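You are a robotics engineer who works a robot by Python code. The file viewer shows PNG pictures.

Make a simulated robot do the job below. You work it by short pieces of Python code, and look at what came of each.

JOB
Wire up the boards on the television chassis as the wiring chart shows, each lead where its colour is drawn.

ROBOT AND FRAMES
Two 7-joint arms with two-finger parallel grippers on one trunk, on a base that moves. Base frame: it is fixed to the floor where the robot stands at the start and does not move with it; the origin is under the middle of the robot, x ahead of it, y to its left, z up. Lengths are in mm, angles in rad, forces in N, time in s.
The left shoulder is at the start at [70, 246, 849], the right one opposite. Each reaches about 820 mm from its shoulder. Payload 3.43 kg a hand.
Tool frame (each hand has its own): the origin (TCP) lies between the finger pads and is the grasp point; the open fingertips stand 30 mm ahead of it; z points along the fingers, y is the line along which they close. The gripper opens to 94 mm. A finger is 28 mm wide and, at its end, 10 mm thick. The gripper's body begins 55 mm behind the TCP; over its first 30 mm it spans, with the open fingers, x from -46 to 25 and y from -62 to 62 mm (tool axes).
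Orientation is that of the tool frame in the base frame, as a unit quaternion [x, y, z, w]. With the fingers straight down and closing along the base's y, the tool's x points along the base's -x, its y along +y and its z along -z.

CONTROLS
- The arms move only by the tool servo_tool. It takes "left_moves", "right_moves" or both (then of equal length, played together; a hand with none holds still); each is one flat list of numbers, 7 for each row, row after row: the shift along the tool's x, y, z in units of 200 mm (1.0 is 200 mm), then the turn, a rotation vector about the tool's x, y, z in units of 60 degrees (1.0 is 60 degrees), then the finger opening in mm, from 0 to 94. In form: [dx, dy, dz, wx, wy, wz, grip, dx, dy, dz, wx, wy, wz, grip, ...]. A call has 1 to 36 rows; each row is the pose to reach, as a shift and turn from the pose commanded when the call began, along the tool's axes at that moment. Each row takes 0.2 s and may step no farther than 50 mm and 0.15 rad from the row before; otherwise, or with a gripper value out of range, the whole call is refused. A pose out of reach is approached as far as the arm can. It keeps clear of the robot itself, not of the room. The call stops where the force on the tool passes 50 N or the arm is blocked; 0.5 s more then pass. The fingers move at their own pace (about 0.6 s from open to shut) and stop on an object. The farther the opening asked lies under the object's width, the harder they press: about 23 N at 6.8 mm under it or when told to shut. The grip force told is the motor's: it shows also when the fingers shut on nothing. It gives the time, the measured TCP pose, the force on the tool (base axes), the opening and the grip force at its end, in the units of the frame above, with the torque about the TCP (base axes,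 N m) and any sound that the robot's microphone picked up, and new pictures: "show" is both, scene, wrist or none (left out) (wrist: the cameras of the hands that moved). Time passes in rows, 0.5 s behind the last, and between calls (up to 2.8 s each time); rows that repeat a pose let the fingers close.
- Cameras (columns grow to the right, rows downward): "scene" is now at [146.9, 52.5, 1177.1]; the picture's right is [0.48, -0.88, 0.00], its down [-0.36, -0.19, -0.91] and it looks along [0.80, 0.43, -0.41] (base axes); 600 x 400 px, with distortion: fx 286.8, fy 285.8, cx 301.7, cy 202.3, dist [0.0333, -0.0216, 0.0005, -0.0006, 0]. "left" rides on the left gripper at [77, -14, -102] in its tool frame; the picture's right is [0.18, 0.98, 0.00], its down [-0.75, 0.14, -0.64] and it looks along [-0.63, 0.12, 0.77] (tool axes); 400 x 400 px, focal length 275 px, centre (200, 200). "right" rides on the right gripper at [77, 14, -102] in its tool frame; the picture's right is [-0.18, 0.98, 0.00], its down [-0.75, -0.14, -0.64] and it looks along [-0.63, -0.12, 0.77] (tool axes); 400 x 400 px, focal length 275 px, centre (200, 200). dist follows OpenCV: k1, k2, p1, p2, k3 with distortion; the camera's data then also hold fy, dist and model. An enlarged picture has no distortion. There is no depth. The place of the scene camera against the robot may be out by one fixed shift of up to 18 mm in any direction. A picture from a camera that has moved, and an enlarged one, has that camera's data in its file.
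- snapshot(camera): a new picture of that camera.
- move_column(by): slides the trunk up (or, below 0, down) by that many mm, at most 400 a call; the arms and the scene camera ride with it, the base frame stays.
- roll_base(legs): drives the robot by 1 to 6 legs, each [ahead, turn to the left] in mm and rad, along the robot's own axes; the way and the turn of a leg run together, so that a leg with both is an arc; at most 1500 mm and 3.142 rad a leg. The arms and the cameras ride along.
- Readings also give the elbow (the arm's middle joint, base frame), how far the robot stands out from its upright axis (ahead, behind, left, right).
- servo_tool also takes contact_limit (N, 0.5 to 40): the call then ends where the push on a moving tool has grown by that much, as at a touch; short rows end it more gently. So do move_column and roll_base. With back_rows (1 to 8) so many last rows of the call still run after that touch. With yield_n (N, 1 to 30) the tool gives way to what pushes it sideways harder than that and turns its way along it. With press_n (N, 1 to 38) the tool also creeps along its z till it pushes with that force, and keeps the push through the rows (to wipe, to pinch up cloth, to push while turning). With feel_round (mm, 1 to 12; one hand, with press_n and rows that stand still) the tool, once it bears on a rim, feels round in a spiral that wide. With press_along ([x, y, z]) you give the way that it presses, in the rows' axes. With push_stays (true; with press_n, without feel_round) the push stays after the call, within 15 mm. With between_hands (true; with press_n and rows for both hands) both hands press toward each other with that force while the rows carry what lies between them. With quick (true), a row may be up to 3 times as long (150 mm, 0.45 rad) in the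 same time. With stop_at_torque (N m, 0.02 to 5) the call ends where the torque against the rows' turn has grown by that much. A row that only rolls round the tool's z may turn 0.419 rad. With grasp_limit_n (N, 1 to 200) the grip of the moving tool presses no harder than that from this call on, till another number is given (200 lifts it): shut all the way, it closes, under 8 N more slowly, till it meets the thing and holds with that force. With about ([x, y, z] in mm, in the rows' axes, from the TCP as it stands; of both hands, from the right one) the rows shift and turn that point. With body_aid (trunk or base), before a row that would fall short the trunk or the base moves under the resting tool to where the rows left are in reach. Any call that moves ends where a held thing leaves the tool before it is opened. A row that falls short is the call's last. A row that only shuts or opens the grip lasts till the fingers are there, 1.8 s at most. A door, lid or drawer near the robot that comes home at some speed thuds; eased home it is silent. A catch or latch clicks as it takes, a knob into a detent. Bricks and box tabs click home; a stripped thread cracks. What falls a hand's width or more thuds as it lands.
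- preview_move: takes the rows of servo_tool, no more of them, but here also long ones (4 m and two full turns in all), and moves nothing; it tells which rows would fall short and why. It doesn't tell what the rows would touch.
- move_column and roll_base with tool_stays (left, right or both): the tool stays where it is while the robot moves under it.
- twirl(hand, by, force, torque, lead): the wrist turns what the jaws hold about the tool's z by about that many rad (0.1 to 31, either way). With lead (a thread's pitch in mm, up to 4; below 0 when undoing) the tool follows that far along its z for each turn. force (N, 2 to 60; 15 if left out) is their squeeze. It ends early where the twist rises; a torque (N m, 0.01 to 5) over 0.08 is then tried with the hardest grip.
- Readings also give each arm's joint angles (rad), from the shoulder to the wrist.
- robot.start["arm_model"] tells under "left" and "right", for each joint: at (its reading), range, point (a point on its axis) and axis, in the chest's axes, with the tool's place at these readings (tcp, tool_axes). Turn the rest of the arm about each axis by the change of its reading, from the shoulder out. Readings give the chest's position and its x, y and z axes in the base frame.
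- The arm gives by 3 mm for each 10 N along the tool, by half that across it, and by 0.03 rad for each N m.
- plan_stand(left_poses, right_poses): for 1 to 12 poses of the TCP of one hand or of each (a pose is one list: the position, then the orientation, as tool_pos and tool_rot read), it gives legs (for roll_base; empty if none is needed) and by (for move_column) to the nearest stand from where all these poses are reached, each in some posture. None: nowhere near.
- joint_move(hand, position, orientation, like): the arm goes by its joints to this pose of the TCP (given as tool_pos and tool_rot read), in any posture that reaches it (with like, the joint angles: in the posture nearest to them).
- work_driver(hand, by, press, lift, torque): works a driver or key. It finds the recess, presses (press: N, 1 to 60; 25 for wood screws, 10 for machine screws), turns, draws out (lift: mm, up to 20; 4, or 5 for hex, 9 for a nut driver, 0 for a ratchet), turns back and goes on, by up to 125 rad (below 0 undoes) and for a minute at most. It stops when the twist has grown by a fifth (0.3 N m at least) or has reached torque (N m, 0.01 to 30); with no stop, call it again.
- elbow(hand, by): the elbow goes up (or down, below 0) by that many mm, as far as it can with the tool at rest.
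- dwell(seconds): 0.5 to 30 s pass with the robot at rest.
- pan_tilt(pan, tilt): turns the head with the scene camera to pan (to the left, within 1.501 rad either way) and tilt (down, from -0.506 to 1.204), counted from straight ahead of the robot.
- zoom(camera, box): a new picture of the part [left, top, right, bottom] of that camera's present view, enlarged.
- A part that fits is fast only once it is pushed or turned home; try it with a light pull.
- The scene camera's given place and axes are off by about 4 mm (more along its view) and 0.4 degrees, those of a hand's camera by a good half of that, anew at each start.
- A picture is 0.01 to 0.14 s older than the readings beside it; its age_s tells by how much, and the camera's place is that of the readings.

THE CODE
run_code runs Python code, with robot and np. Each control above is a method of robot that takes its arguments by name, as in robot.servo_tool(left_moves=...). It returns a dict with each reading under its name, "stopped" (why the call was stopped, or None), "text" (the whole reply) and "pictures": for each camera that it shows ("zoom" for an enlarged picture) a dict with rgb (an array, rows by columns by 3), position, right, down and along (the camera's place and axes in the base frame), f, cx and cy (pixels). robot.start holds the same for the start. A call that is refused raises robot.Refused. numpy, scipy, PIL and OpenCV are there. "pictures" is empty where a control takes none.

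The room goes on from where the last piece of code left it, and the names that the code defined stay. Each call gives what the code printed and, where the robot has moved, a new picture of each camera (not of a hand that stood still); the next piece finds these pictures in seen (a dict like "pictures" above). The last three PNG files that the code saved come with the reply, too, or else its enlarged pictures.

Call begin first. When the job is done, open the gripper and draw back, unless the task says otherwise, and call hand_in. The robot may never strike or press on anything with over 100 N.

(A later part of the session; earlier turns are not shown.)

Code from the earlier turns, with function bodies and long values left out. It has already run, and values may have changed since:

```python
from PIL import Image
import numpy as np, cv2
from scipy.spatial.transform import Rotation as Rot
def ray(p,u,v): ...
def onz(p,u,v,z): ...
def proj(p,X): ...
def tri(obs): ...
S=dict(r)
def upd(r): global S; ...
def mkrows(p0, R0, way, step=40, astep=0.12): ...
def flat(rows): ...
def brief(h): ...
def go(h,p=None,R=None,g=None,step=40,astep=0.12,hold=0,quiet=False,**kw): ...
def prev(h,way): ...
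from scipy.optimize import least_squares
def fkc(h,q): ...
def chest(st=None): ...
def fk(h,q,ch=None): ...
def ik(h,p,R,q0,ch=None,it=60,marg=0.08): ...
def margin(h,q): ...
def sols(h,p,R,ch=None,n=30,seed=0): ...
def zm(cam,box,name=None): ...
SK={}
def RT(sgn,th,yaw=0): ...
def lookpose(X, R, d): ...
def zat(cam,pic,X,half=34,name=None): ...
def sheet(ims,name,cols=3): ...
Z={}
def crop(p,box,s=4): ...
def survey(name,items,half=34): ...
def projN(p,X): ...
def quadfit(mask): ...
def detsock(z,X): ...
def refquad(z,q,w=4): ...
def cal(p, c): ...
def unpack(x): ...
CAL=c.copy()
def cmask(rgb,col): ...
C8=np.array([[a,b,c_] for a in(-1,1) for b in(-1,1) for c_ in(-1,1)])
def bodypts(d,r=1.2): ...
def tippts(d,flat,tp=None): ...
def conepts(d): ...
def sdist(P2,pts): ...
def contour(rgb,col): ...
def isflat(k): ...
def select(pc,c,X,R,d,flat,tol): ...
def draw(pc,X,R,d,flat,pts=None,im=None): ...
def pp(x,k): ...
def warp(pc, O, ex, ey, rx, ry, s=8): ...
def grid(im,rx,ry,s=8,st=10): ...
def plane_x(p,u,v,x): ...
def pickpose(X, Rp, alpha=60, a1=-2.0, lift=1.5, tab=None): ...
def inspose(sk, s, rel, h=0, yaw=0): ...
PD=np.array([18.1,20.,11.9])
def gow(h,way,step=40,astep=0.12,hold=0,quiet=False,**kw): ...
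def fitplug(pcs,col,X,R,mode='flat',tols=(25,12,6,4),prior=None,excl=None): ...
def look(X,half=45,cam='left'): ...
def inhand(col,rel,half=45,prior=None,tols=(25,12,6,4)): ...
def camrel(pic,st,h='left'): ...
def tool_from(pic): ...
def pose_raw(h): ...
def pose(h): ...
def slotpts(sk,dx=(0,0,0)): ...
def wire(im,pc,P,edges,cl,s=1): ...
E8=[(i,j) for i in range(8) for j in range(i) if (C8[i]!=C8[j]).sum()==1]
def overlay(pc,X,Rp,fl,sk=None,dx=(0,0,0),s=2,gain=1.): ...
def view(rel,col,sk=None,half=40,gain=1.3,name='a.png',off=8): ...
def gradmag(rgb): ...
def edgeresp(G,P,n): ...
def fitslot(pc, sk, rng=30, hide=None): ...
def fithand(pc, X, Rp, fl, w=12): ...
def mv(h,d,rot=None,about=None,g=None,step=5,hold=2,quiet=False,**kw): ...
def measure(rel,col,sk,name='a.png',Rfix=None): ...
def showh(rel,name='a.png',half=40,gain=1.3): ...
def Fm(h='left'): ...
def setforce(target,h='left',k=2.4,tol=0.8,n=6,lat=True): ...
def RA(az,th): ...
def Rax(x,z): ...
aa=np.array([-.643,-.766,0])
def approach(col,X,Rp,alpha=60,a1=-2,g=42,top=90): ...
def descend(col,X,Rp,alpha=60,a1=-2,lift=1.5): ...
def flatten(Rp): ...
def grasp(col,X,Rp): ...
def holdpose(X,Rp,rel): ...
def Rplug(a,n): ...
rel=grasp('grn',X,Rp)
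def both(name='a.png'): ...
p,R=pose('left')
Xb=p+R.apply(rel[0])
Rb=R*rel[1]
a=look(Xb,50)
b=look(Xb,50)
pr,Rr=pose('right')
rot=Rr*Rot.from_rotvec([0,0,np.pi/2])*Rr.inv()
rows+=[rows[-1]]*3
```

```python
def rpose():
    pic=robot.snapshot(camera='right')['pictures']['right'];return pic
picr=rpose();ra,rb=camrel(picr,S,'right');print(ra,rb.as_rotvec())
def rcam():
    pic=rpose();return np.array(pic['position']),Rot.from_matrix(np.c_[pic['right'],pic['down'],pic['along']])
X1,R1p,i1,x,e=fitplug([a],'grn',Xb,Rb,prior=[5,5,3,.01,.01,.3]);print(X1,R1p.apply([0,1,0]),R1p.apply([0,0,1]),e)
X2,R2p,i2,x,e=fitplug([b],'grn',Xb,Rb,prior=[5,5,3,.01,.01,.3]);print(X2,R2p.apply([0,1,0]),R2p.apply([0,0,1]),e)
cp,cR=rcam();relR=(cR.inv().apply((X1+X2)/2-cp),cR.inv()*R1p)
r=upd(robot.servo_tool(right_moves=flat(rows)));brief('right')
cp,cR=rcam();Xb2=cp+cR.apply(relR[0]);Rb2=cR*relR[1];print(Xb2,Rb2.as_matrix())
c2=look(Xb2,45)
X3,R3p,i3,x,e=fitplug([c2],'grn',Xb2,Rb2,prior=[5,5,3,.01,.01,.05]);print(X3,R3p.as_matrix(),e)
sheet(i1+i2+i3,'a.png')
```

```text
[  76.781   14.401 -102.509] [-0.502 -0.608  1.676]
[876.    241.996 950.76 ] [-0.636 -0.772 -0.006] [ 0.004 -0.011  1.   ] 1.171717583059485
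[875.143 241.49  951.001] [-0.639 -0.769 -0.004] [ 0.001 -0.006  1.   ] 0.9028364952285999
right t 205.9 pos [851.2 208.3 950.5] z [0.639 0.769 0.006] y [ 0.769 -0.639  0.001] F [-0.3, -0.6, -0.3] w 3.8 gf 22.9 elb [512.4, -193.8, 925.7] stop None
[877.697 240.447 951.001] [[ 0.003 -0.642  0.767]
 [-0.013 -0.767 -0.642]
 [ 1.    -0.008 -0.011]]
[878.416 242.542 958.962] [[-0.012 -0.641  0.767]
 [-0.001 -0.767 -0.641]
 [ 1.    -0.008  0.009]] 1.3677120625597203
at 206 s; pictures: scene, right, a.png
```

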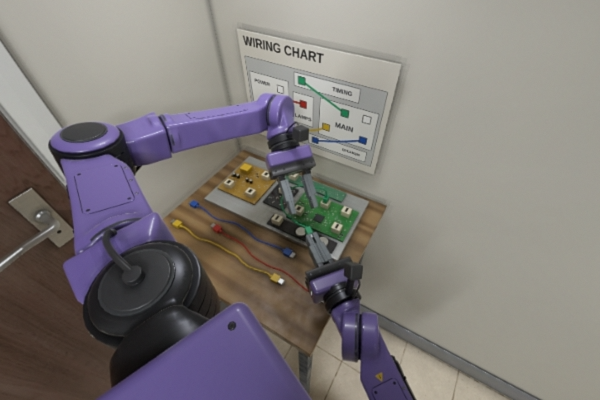

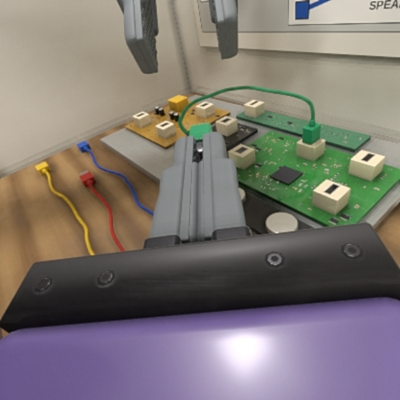

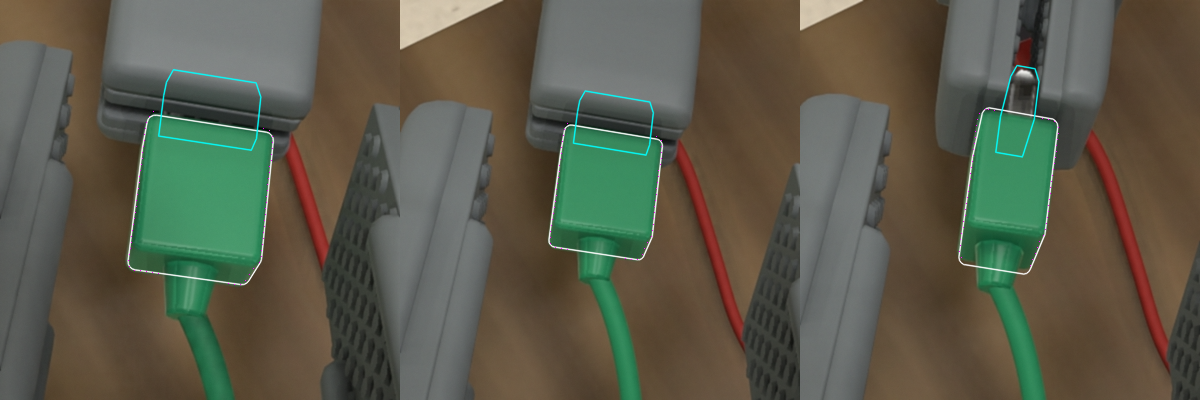

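```python
pcs=[a,b,c2];P0=[(X1,R1p),(X2,R2p),(Xb2,Rb2)];cts=[contour(q['rgb'],'grn') for q in pcs]
x=np.r_[np.zeros(9),PD,1.2]
def pz(x,i): return P0[i][0]+x[3*i:3*i+3],P0[i][1]
for tol in (20,10,5,4):
    sel=[select(pcs[i],cts[i],*pz(x,i),x[9:12],True,tol) for i in range(3)]
    def res(x):
        B=bodypts(x[9:12],x[12]);r=[sdist(projN(pcs[i],pz(x,i)[1].apply(B)+pz(x,i)[0]),sel[i])+.5 for i in range(3)]
        return np.r_[np.concatenate(r)/3,x[:9]/1.0]
    o=least_squares(res,x,loss='soft_l1');x=o.x
print(x,np.sqrt(np.mean(o.fun[:-9]**2))*3)
sheet([crop(draw(pcs[i],*pz(x,i),x[9:12],True,sel[i]),[80,40,320,320],2.5) for i in range(3)],'a.png')
```

```text
[-0.008 -0.102  0.33  -0.026 -0.092  0.299 -2.176 -0.56  -0.043 17.921 20.334 13.012  1.342] 0.6709972051028132
at 206 s; pictures: a.png
```

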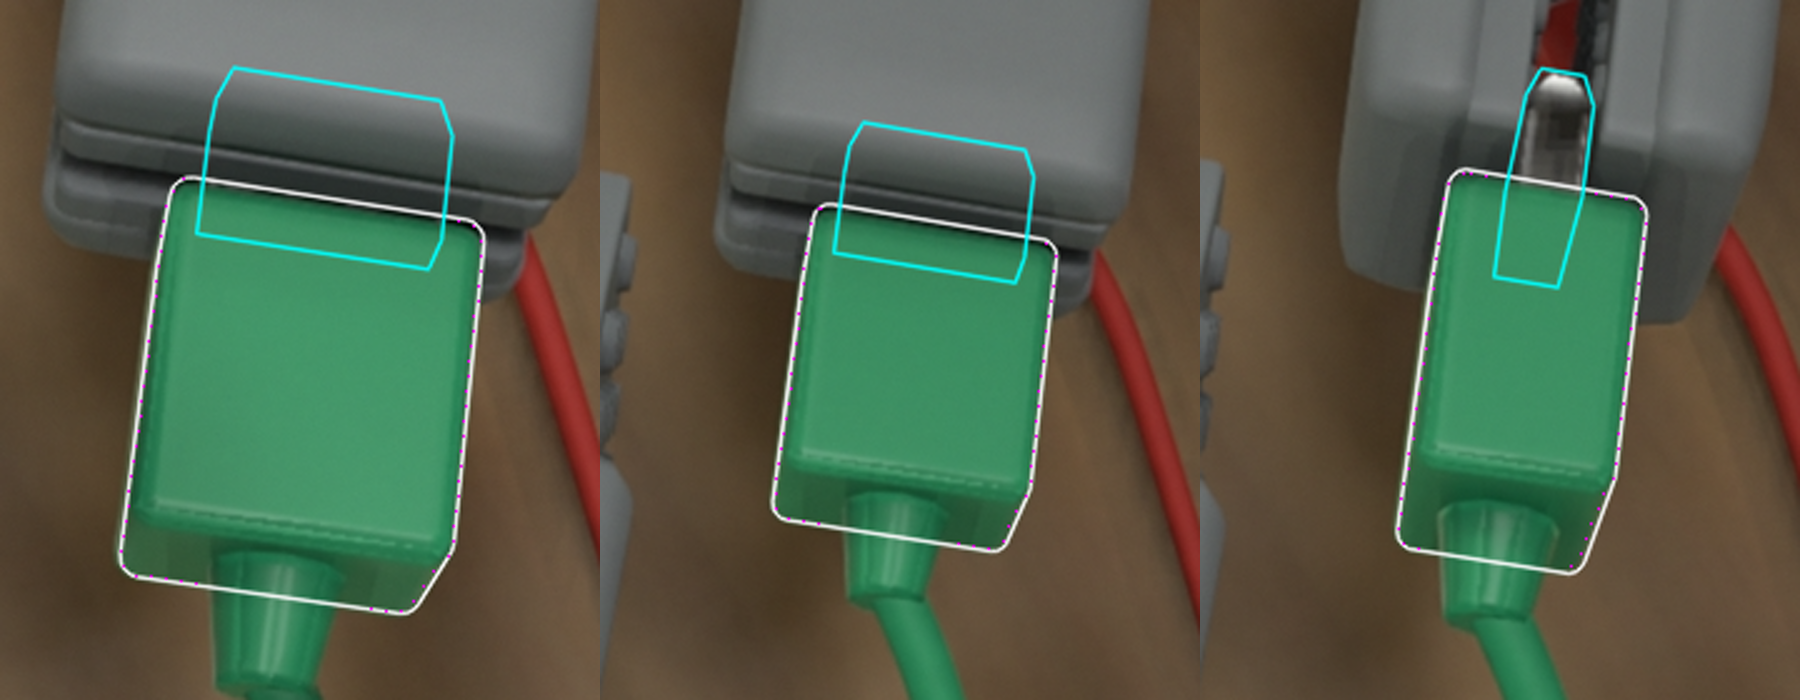

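```python
PD=np.array([18.,20.3,13.]);Xb2=pz(x,2)[0]
def regpose(X,Rp):
    a=Rp.apply([0,1,0]);m=Rp.apply([1,0,0]);al=np.radians(60)
    zt=a*np.sin(al)-m*np.cos(al);xt=a*np.cos(al)+m*np.sin(al)
    return X-4.9*a-10*m-30*zt+14*xt,Rax(xt,zt)
p,R=regpose(Xb2,Rb2)
go('left',p+R.apply([0,0,-14])+[0,0,10],R,g=32,step=6,astep=0.04,hold=3,contact_limit=3)
c3=look(Xb2,45)
X3,R3p,i3,x,e=fitplug([c3],'grn',Xb2,Rb2,prior=[1,5,5,.005,.005,.005]);print(X3,X3-Xb2,e)
p,R=regpose(X3,Rb2)
go('left',p,R,step=2,hold=3,contact_limit=2.5)
c4=look(X3,45)
X4,R4p,i4,x,e=fitplug([c4],'grn',X3,Rb2,prior=[1,5,5,.005,.005,.005]);print(X4,X4-X3,e)
p,R=pose('left');print(R.inv().apply(X4-p),(R.inv()*Rb2).as_matrix())
sc=robot.snapshot(camera='scene')['pictures']['scene']
sheet(i3+i4+[look(X4,45,'right'),zat('scene',sc,X4,33)],'a.png',4)
```

```text
left t 207.9 pos [898.836 265.018 986.273] z [-0.555 -0.658 -0.509] y [-0.767  0.642  0.006] F [-0.2, 0.0, -1.2] w 32.3 gf 0.1 elb [705.2, 512.6, 1178.6] stop None
[875.572 238.614 951.466] [ 0.052 -1.273  0.509] 1.377380062862932
left t 211.0 pos [892.599 258.806 968.825] z [-0.56  -0.659 -0.503] y [-0.766  0.643  0.011] F [0.3, -1.0, 0.5] w 32.3 gf 0.1 elb [707.1, 511.0, 1178.1] stop None
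[876.368 239.983 949.727] [ 0.795  1.369 -1.74 ] 1.7749478766303428
[-4.023  0.129 31.085] [[ 0.869  0.495 -0.001]
 [-0.    -0.001 -1.   ]
 [-0.495  0.869 -0.001]]
at 211 s; pictures: scene, left
```

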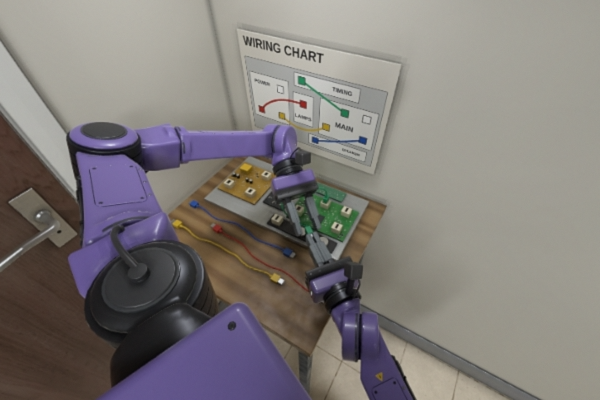

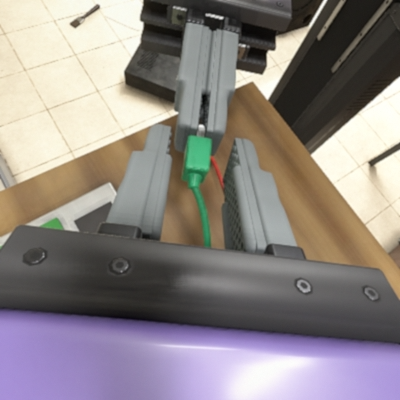

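```python
sc=robot.snapshot(camera='scene')['pictures']['scene']
sheet(i3+i4+[look(X4,45,'right'),zat('scene',sc,X4,33)],'b.png',2)
```

```text
at 211 s; pictures: b.png
```

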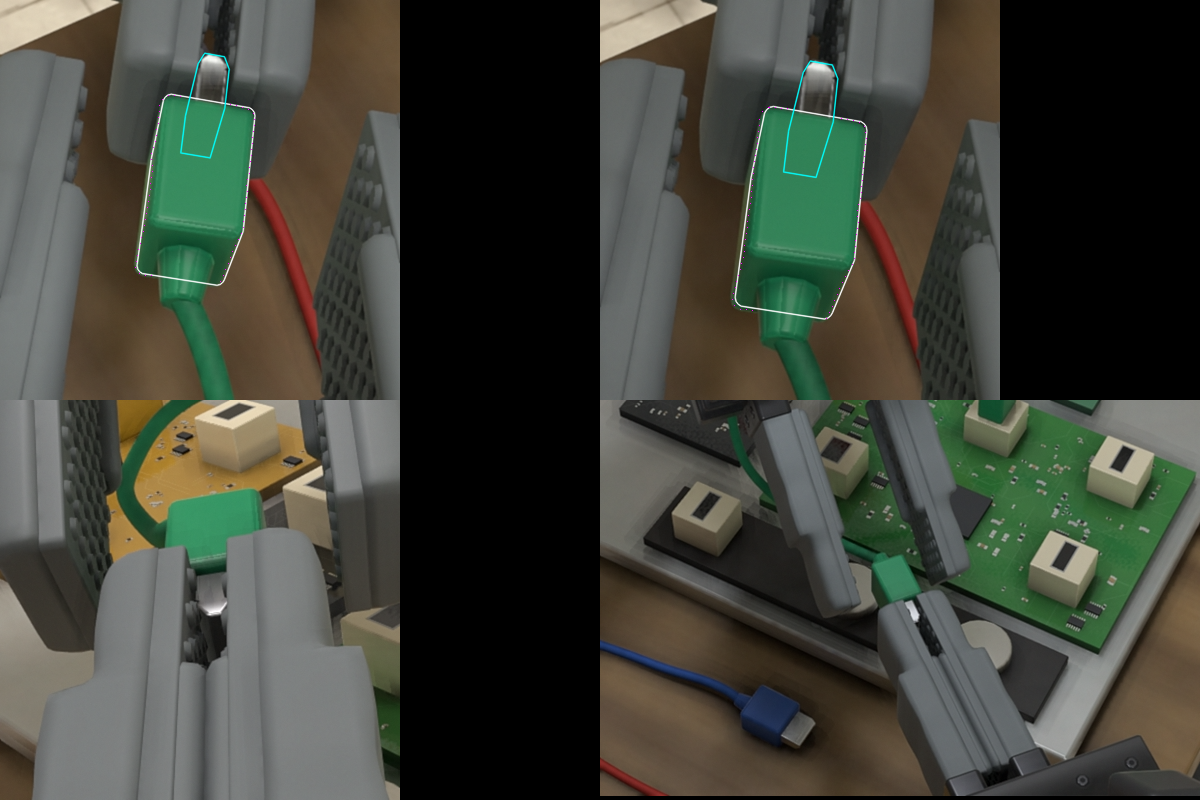

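```python
p,R=pose('left');Xt=R.inv().apply(X4-p);Rt=R.inv()*Rb2
mv('left',[0,0,0],g=18,hold=2,quiet=True);mv('left',[0,0,0],g=0,hold=4)
print(S['left_wrist_torque'],S['right_wrist_torque'])
assert 10<S['left_width']<15
mv('right',[0,0,0],g=14,hold=4)
mv('right',aa*25,step=4)
Xt[1]=0.4;rel=(Xt,Rt)
pc,X,Rp=view(rel,'grn')
sc=robot.snapshot(camera='scene')['pictures']['scene']
sheet([look(X,34,'right'),zat('scene',sc,X,33)],'b.png',2)
```

```text
left t 213.4 pos [892.672 258.91  968.408] z [-0.558 -0.66  -0.502] y [-0.767  0.642  0.009] F [2.8, -0.5, 0.0] w 11.9 gf 22.8 elb [705.8, 510.8, 1180.6] stop None
    left_mean force: [1.59, -0.12, 0.19]
    right_mean force: [-1.84, 0.06, 0.03]
[-0.06, -0.02, 0.05] [-0.03, -0.02, 0.12]
right t 214.8 pos [850.1 208.5 950.8] z [0.639 0.769 0.006] y [ 0.769 -0.639  0.001] F [-0.2, -0.5, 0.2] w 14.6 gf 0.1 elb [517.7, -195.7, 922.4] stop None
    left_mean force: [0.42, -0.23, 0.15]
    right_mean force: [-0.38, 0.27, 0.27]
right t 216.7 pos [835.5 189.8 950.4] z [0.636 0.771 0.004] y [ 0.771 -0.636  0.001] F [0.4, 0.4, 0.7] w 14.6 gf 0.1 elb [502.7, -215.6, 918.9] stop None
    left_mean force: [-0.2, 0.66, -0.11]
    right_mean force: [0.08, -0.13, 0.06]
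plug [875.73  240.126 949.254] axis [-0.642 -0.767 -0.008] width [ 0.003 -0.013  1.   ] zoomf 1373.4 205.0 460.0
at 217 s; pictures: scene, right, left, a.png, b.png
```

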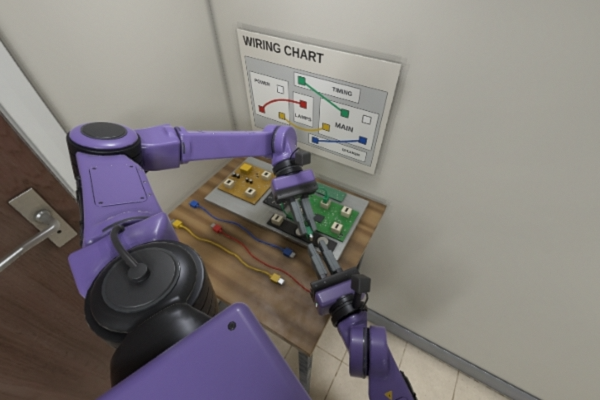

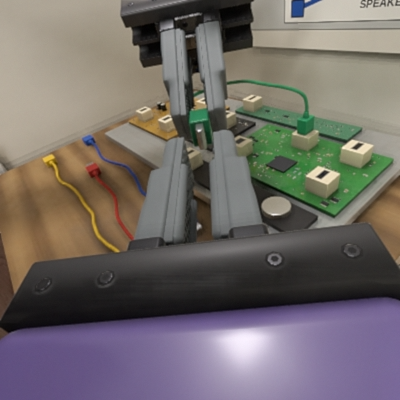

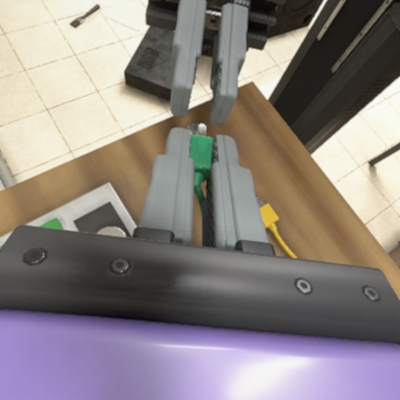

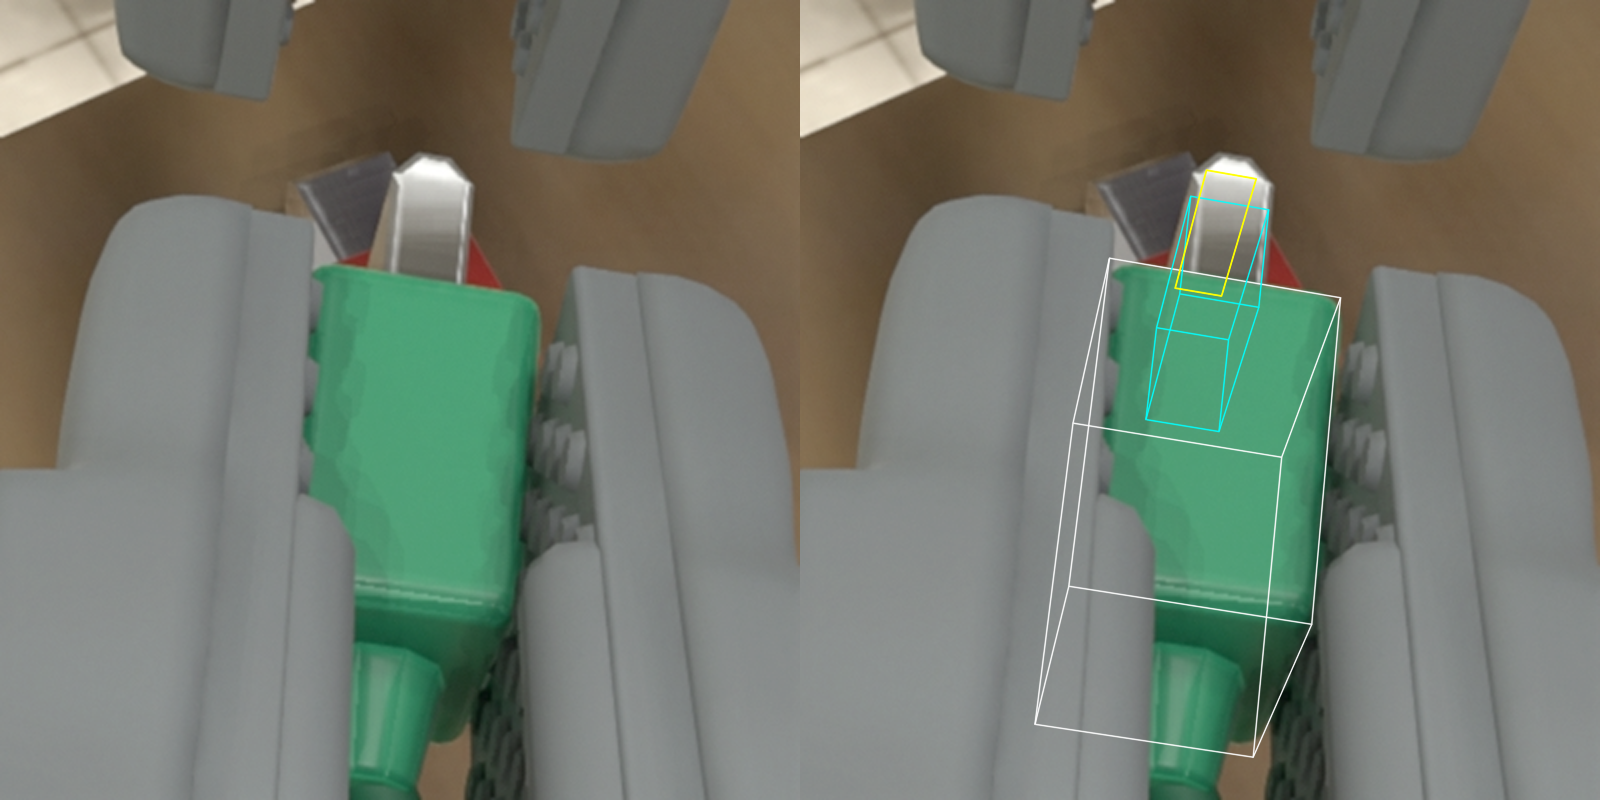

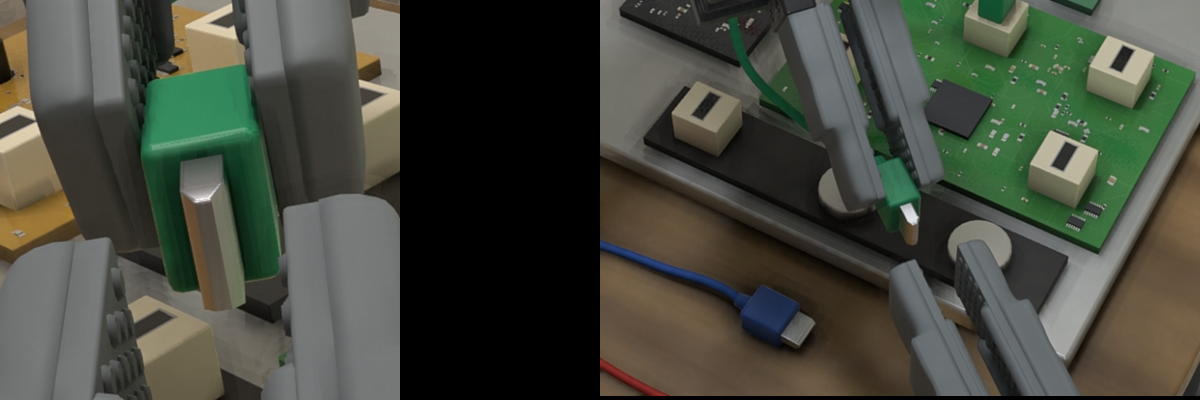

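```python
TIP={True:[14.,10.,4.5],False:[11.6,13.,8.]}
pr,Rr=pose('right')
print(prev('right',[(pr+aa*60,Rr,14),([800,-60,980],Rot.from_euler('z',-35,degrees=True)*Rr,14)])['text'])
gow('right',[(pr+aa*60,Rr),([800,-60,980],Rot.from_euler('z',-35,degrees=True)*Rr)],step=20)
def at(X,R,rel): return np.array(X,float)-R.apply(rel[0]),R
W=[at([920,290,1010],RA(215,35),rel),at([1010,370,1000],RA(195,0),rel),at([1090,420,940],RA(180,-30),rel),at([1114,420,870],RA(180,-30),rel)]
print(prev('left',[(a,b,0) for a,b in W])['text'])
gow('left',W[:1],step=10,astep=0.05,hold=2)
za=zm('scene',[220,130,400,290])
gow('left',W[1:2],step=10,astep=0.05,hold=2)
zb=zm('scene',[220,130,400,290]);sheet([za,zb],'a.png');print(S['left_joint angles'])
```

```text
every row is in reach
right t 220.3 pos [797.7 -59.6 979.1] z [0.964 0.266 0.002] y [ 0.266 -0.964  0.003] F [-0.1, 0.2, 0.4] w 14.6 gf 0.1 elb [301.0, -216.9, 909.5] stop None
every row is in reach
left t 223.0 pos [ 931.79   297.498 1038.453] z [-0.471 -0.328 -0.819] y [-0.577  0.816  0.005] F [0.0, -0.1, 0.3] w 11.9 gf 22.5 elb [718.7, 508.5, 1190.1] stop None
left t 229.2 pos [1005.632  367.653 1030.688] z [ 0.     0.002 -1.   ] y [-0.257  0.966  0.002] F [0.0, -1.4, -0.3] w 11.9 gf 23.0 elb [703.3, 514.7, 1193.1] stop None
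[1.642, 1.614, 1.583, 1.761, 0.902, 2.033, -3.021]
at 229 s; pictures: scene, right, left, a.png
```

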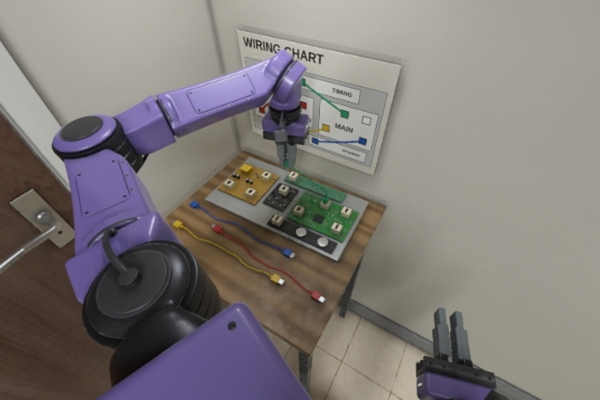

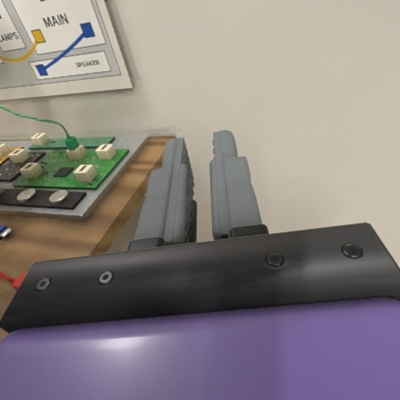

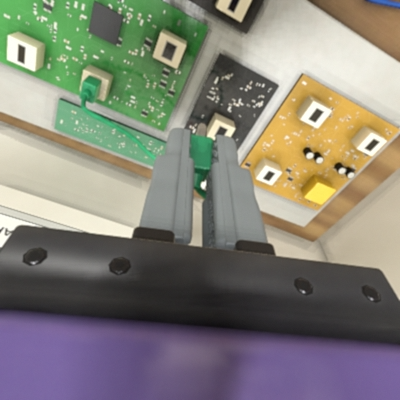

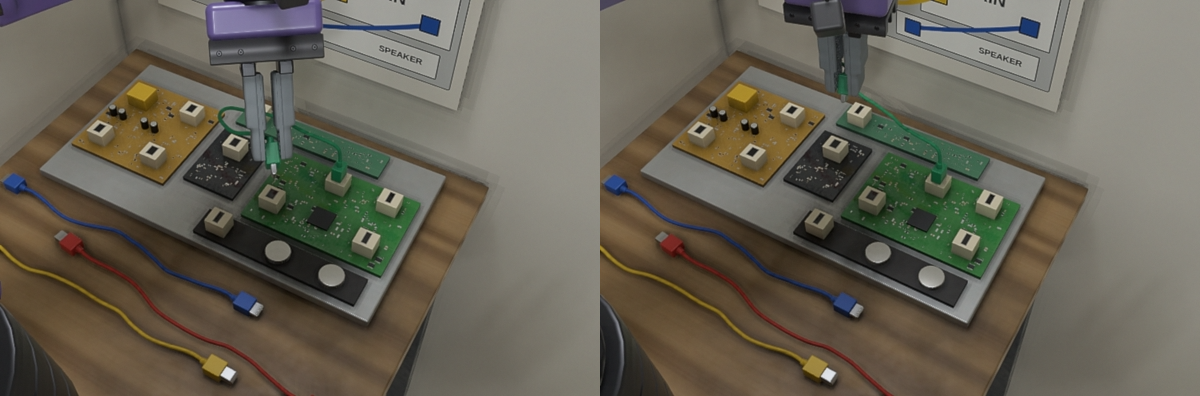

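```python
W=[at([1060,400,975],RA(193,-22),rel),at([1100,420,935],RA(180,-30),rel),at([1114,420,895],RA(180,-30),rel)]
t=prev('left',[(a,b,0) for a,b in W])['text'];print(t)
assert 'every' in t
gow('left',W[:1],step=10,astep=0.04,hold=2);print(S['left_joint angles'])
gow('left',W[1:2],step=8,astep=0.04,hold=2,contact_limit=5);print(S['left_joint angles'])
gow('left',W[2:],step=8,astep=0.04,hold=3,contact_limit=5);print(S['left_joint angles'])
off,pc,X,Rp=measure(rel,'grn','T_grn')
zm('scene',[240,130,380,240],'b.png');
```

```text
every row is in reach
left t 231.9 pos [1045.643  397.349 1003.27 ] z [ 0.368  0.079 -0.926] y [-0.22   0.976 -0.004] F [-0.6, -0.3, -0.1] w 11.9 gf 22.9 elb [673.5, 527.0, 1191.7] stop None
[1.63, 1.733, 1.473, 1.874, 0.845, 1.494, -2.77]
left t 234.9 pos [1080.907  419.794  958.366] z [ 0.499  0.006 -0.867] y [-0.008  1.     0.002] F [0.1, 0.4, 0.3] w 11.9 gf 23.2 elb [673.5, 526.7, 1187.1] stop None
[1.611, 1.724, 1.339, 1.751, 0.974, 1.075, -2.89]
left t 237.3 pos [1094.531  420.177  922.471] z [ 0.501  0.001 -0.866] y [0.001 1.    0.001] F [0.6, 0.7, -0.1] w 11.9 gf 22.6 elb [695.7, 517.4, 1187.2] stop None
[1.581, 1.642, 1.258, 1.651, 1.019, 0.937, -2.838]
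slot dx [-1.399  0.806 -0.255] rms 2.01 tip-slot [ 1.086 -0.087 19.087] axis [ 0.006 -0.    -1.   ] width [-1.     0.    -0.006]
at 237 s; pictures: scene, right, left, a.png, b.png
```

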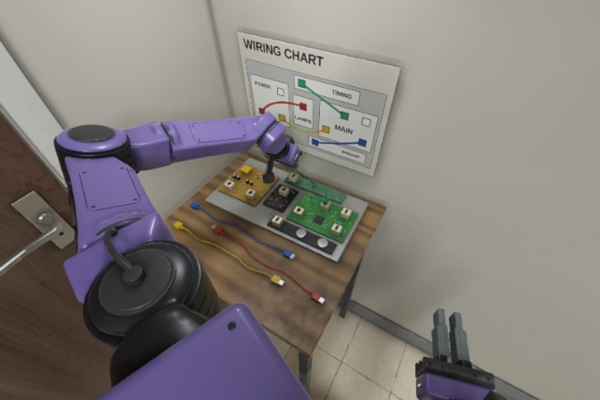

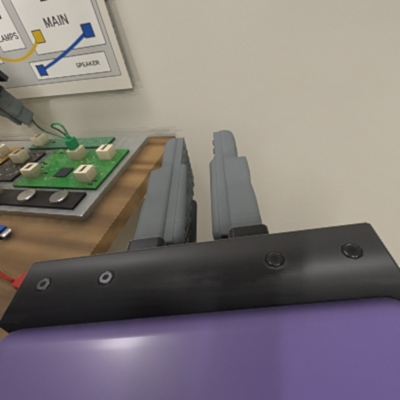

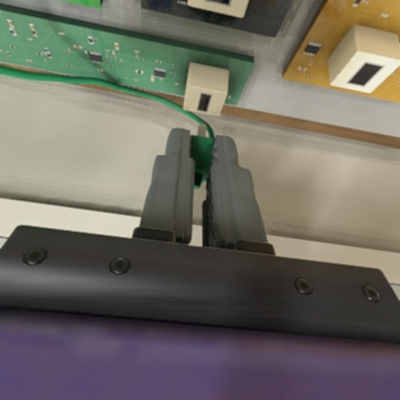

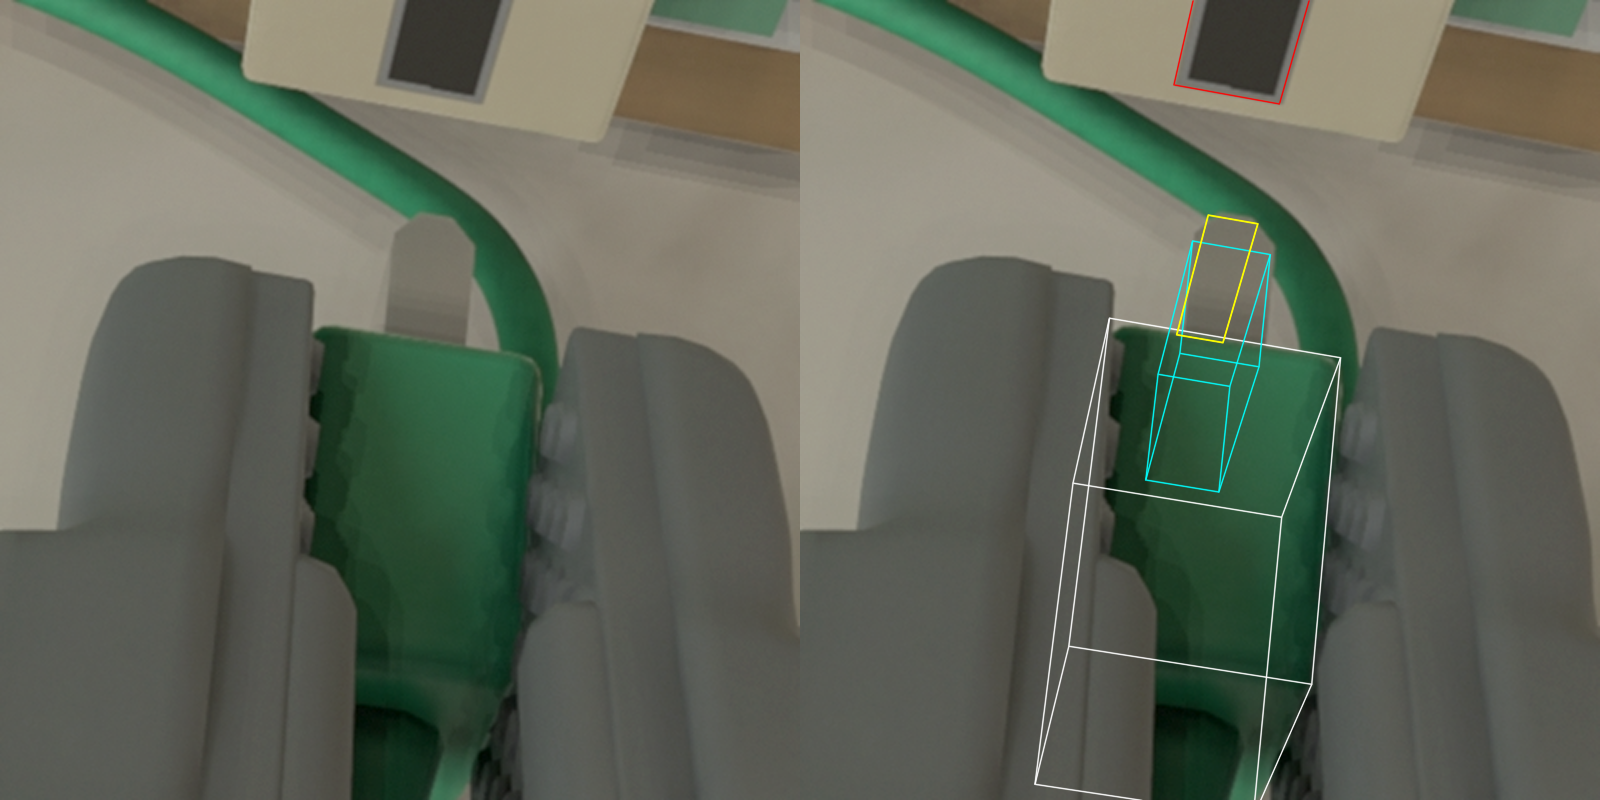

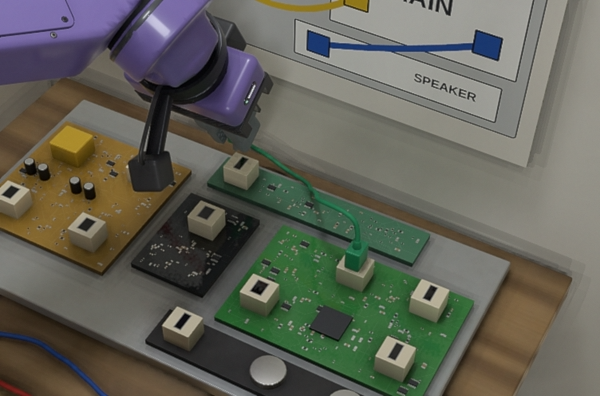

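```python
rel=(rel[0]+[0,0.15,0],rel[1])
mv('left',[-0.8,0,-11],step=3,contact_limit=4)
off,pc,X,Rp=measure(rel,'grn','T_grn')
zr=look(SK['T_grn']+[0,0,10],33,'right');Image.fromarray(crop(zr,[120,120,280,280],5)).save('b.png')
```

```text
left t 238.7 pos [1095.024  419.689  910.415] z [ 0.497  0.001 -0.868] y [-0.001  1.     0.   ] F [-0.2, 0.7, -0.7] w 11.9 gf 22.8 elb [697.7, 519.7, 1185.3] stop None
    left_mean force: [-0.07, 0.26, -0.22]
    right_mean force: [-0.12, 0.32, 0.5]
slot dx [-1.522  0.178  0.129] rms 0.95 tip-slot [1.53  0.196 6.574] axis [ 0.002 -0.001 -1.   ] width [-1.    -0.001 -0.002]
at 239 s; pictures: scene, left, a.png, b.png
```

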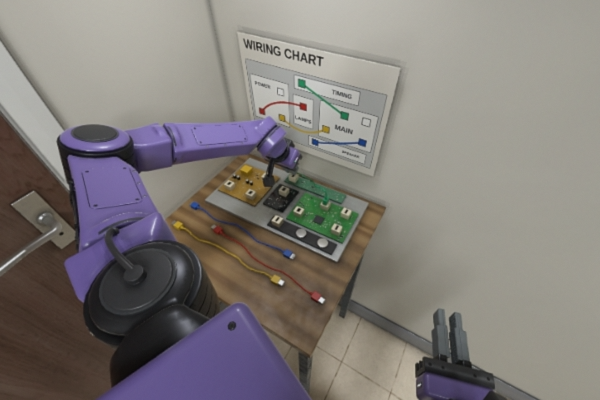

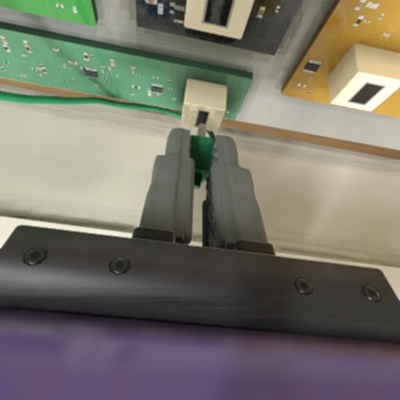

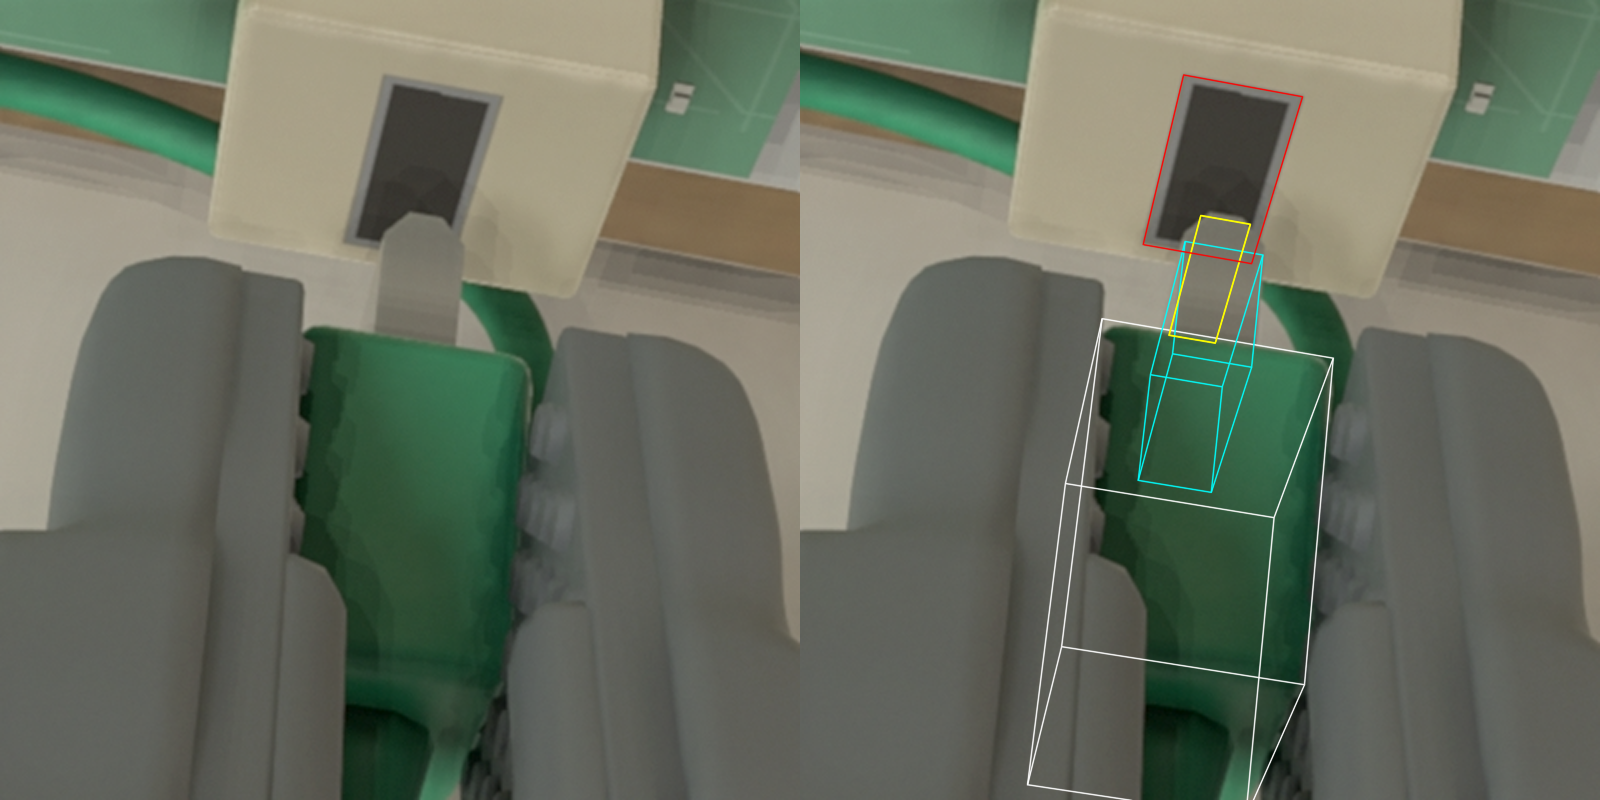

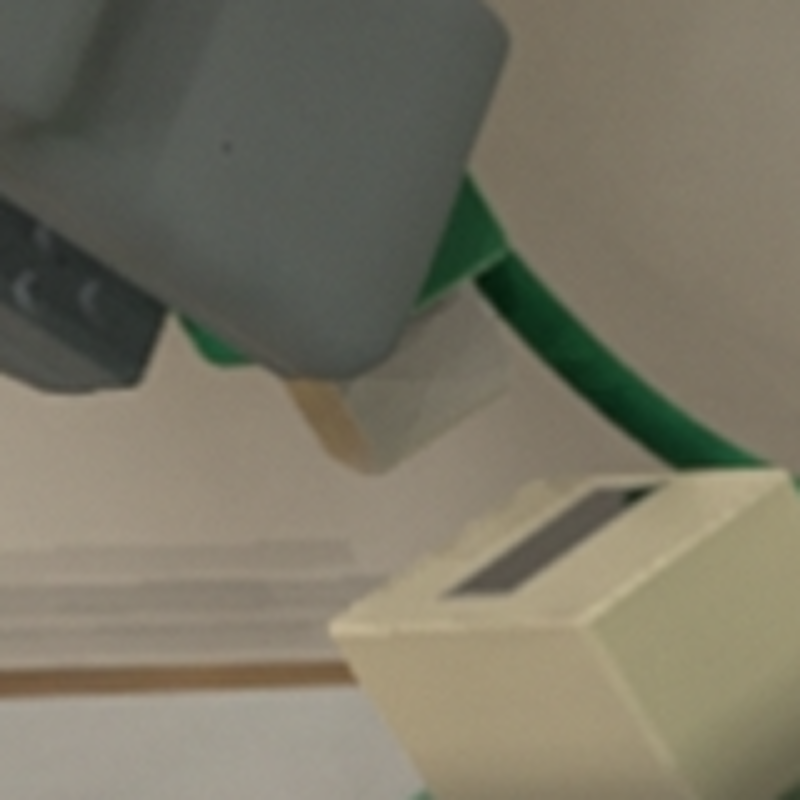

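```python
def aty(p,u,v,y):
    o,d=ray(p,u,v);return o+d*(y-o[1])/d[1]
f=lambda u,v:(120+u/5,120+v/5)
sl=aty(zr,*f(558,541),420);tp=aty(zr,*f(434,431),420.2);print(sl,tp,tp-sl)
e1=projN(zr,SK['T_grn'])[0]-np.array(f(558,541));print(e1)
z2=dict(zr);z2['cx']-=e1[0];z2['cy']-=e1[1]
for o_ in ([1.53,.2,6.57],[0,.2,7.6]):
    Xp=SK['T_grn']+o_+np.array([0,0,20.]);im=overlay(z2,Xp,Rp,True,'T_grn',s=5)[:,2000:][600:1400,600:1400]
    Image.fromarray(im).save('a.png' if o_[0] else 'b.png')
```

```text
[1122.324  420.     853.718] [1118.43  420.2   864.3 ] [-3.894  0.2   10.582]
[-23.84   -1.544]
at 239 s; pictures: a.png, b.png
```

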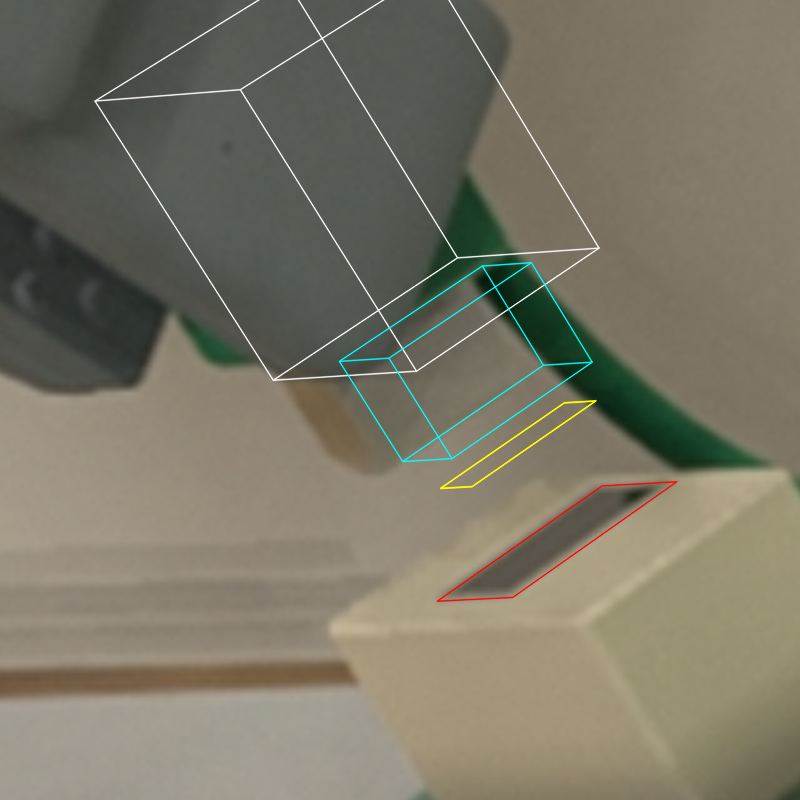

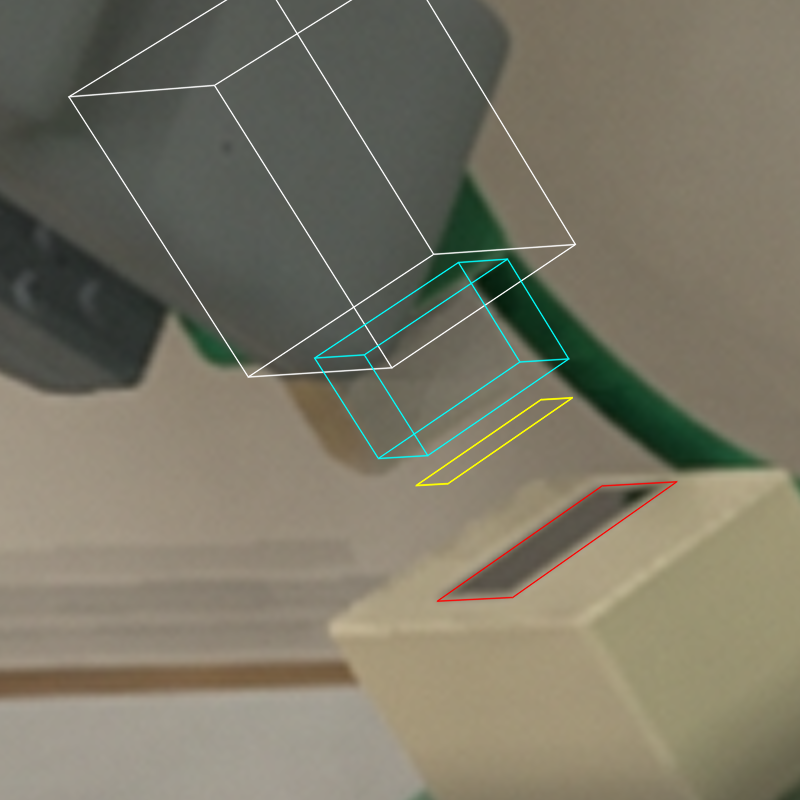

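```python
p,R=pose('left')
def fingers(im,pc,p,R,w,s,cl=(255,0,255)):
    for sg in (-1,1):
        wire(im,pc,R.apply(C8*[14,5,15]+[0,sg*(w/2+5)+.4,15])+p,E8,cl,s)
im=overlay(z2,X,Rp,True,'T_grn',s=5)[:,2000:].copy();fingers(im,z2,p,R,12.5,5)
wire(im,z2,C8*[11,12,9]+SK['T_grn']+[0,0,-9],E8,(0,255,0),5)
Image.fromarray(im[400:1600,400:1600]).save('a.png')
dx,e=fitslot(pc,'T_grn')
im=overlay(pc,X,Rp,True,'T_grn',dx,s=2)[:,800:].copy();fingers(im,pc,p,R,12.5,2)
wire(im,pc,C8*[11,12,9]+SK['T_grn']+dx+[0,0,-9],E8,(0,255,0),2)
ims=[im]
for kk in (('v3','T_grn'),('w3','T_grn')):
    q=cal(Z[kk],CAL);d_,e=fitslot(q,'T_grn');im=cv2.resize(q['rgb'],None,fx=2,fy=2);wire(im,q,C8*[11,12,9]+SK['T_grn']+d_+[0,0,-9],E8,(0,255,0),2);ims.append(im);print(d_)
sheet(ims,'b.png')
print(zr['position'],pose_raw('left')[0],p)
```

```text
[-0.803  0.538  0.426]
[-0.276 -0.253 -0.556]
[ 703.9 -100.8 1055.7] [1093.8  419.5  909.8] [1095.024  419.689  910.415]
at 239 s; pictures: a.png
```

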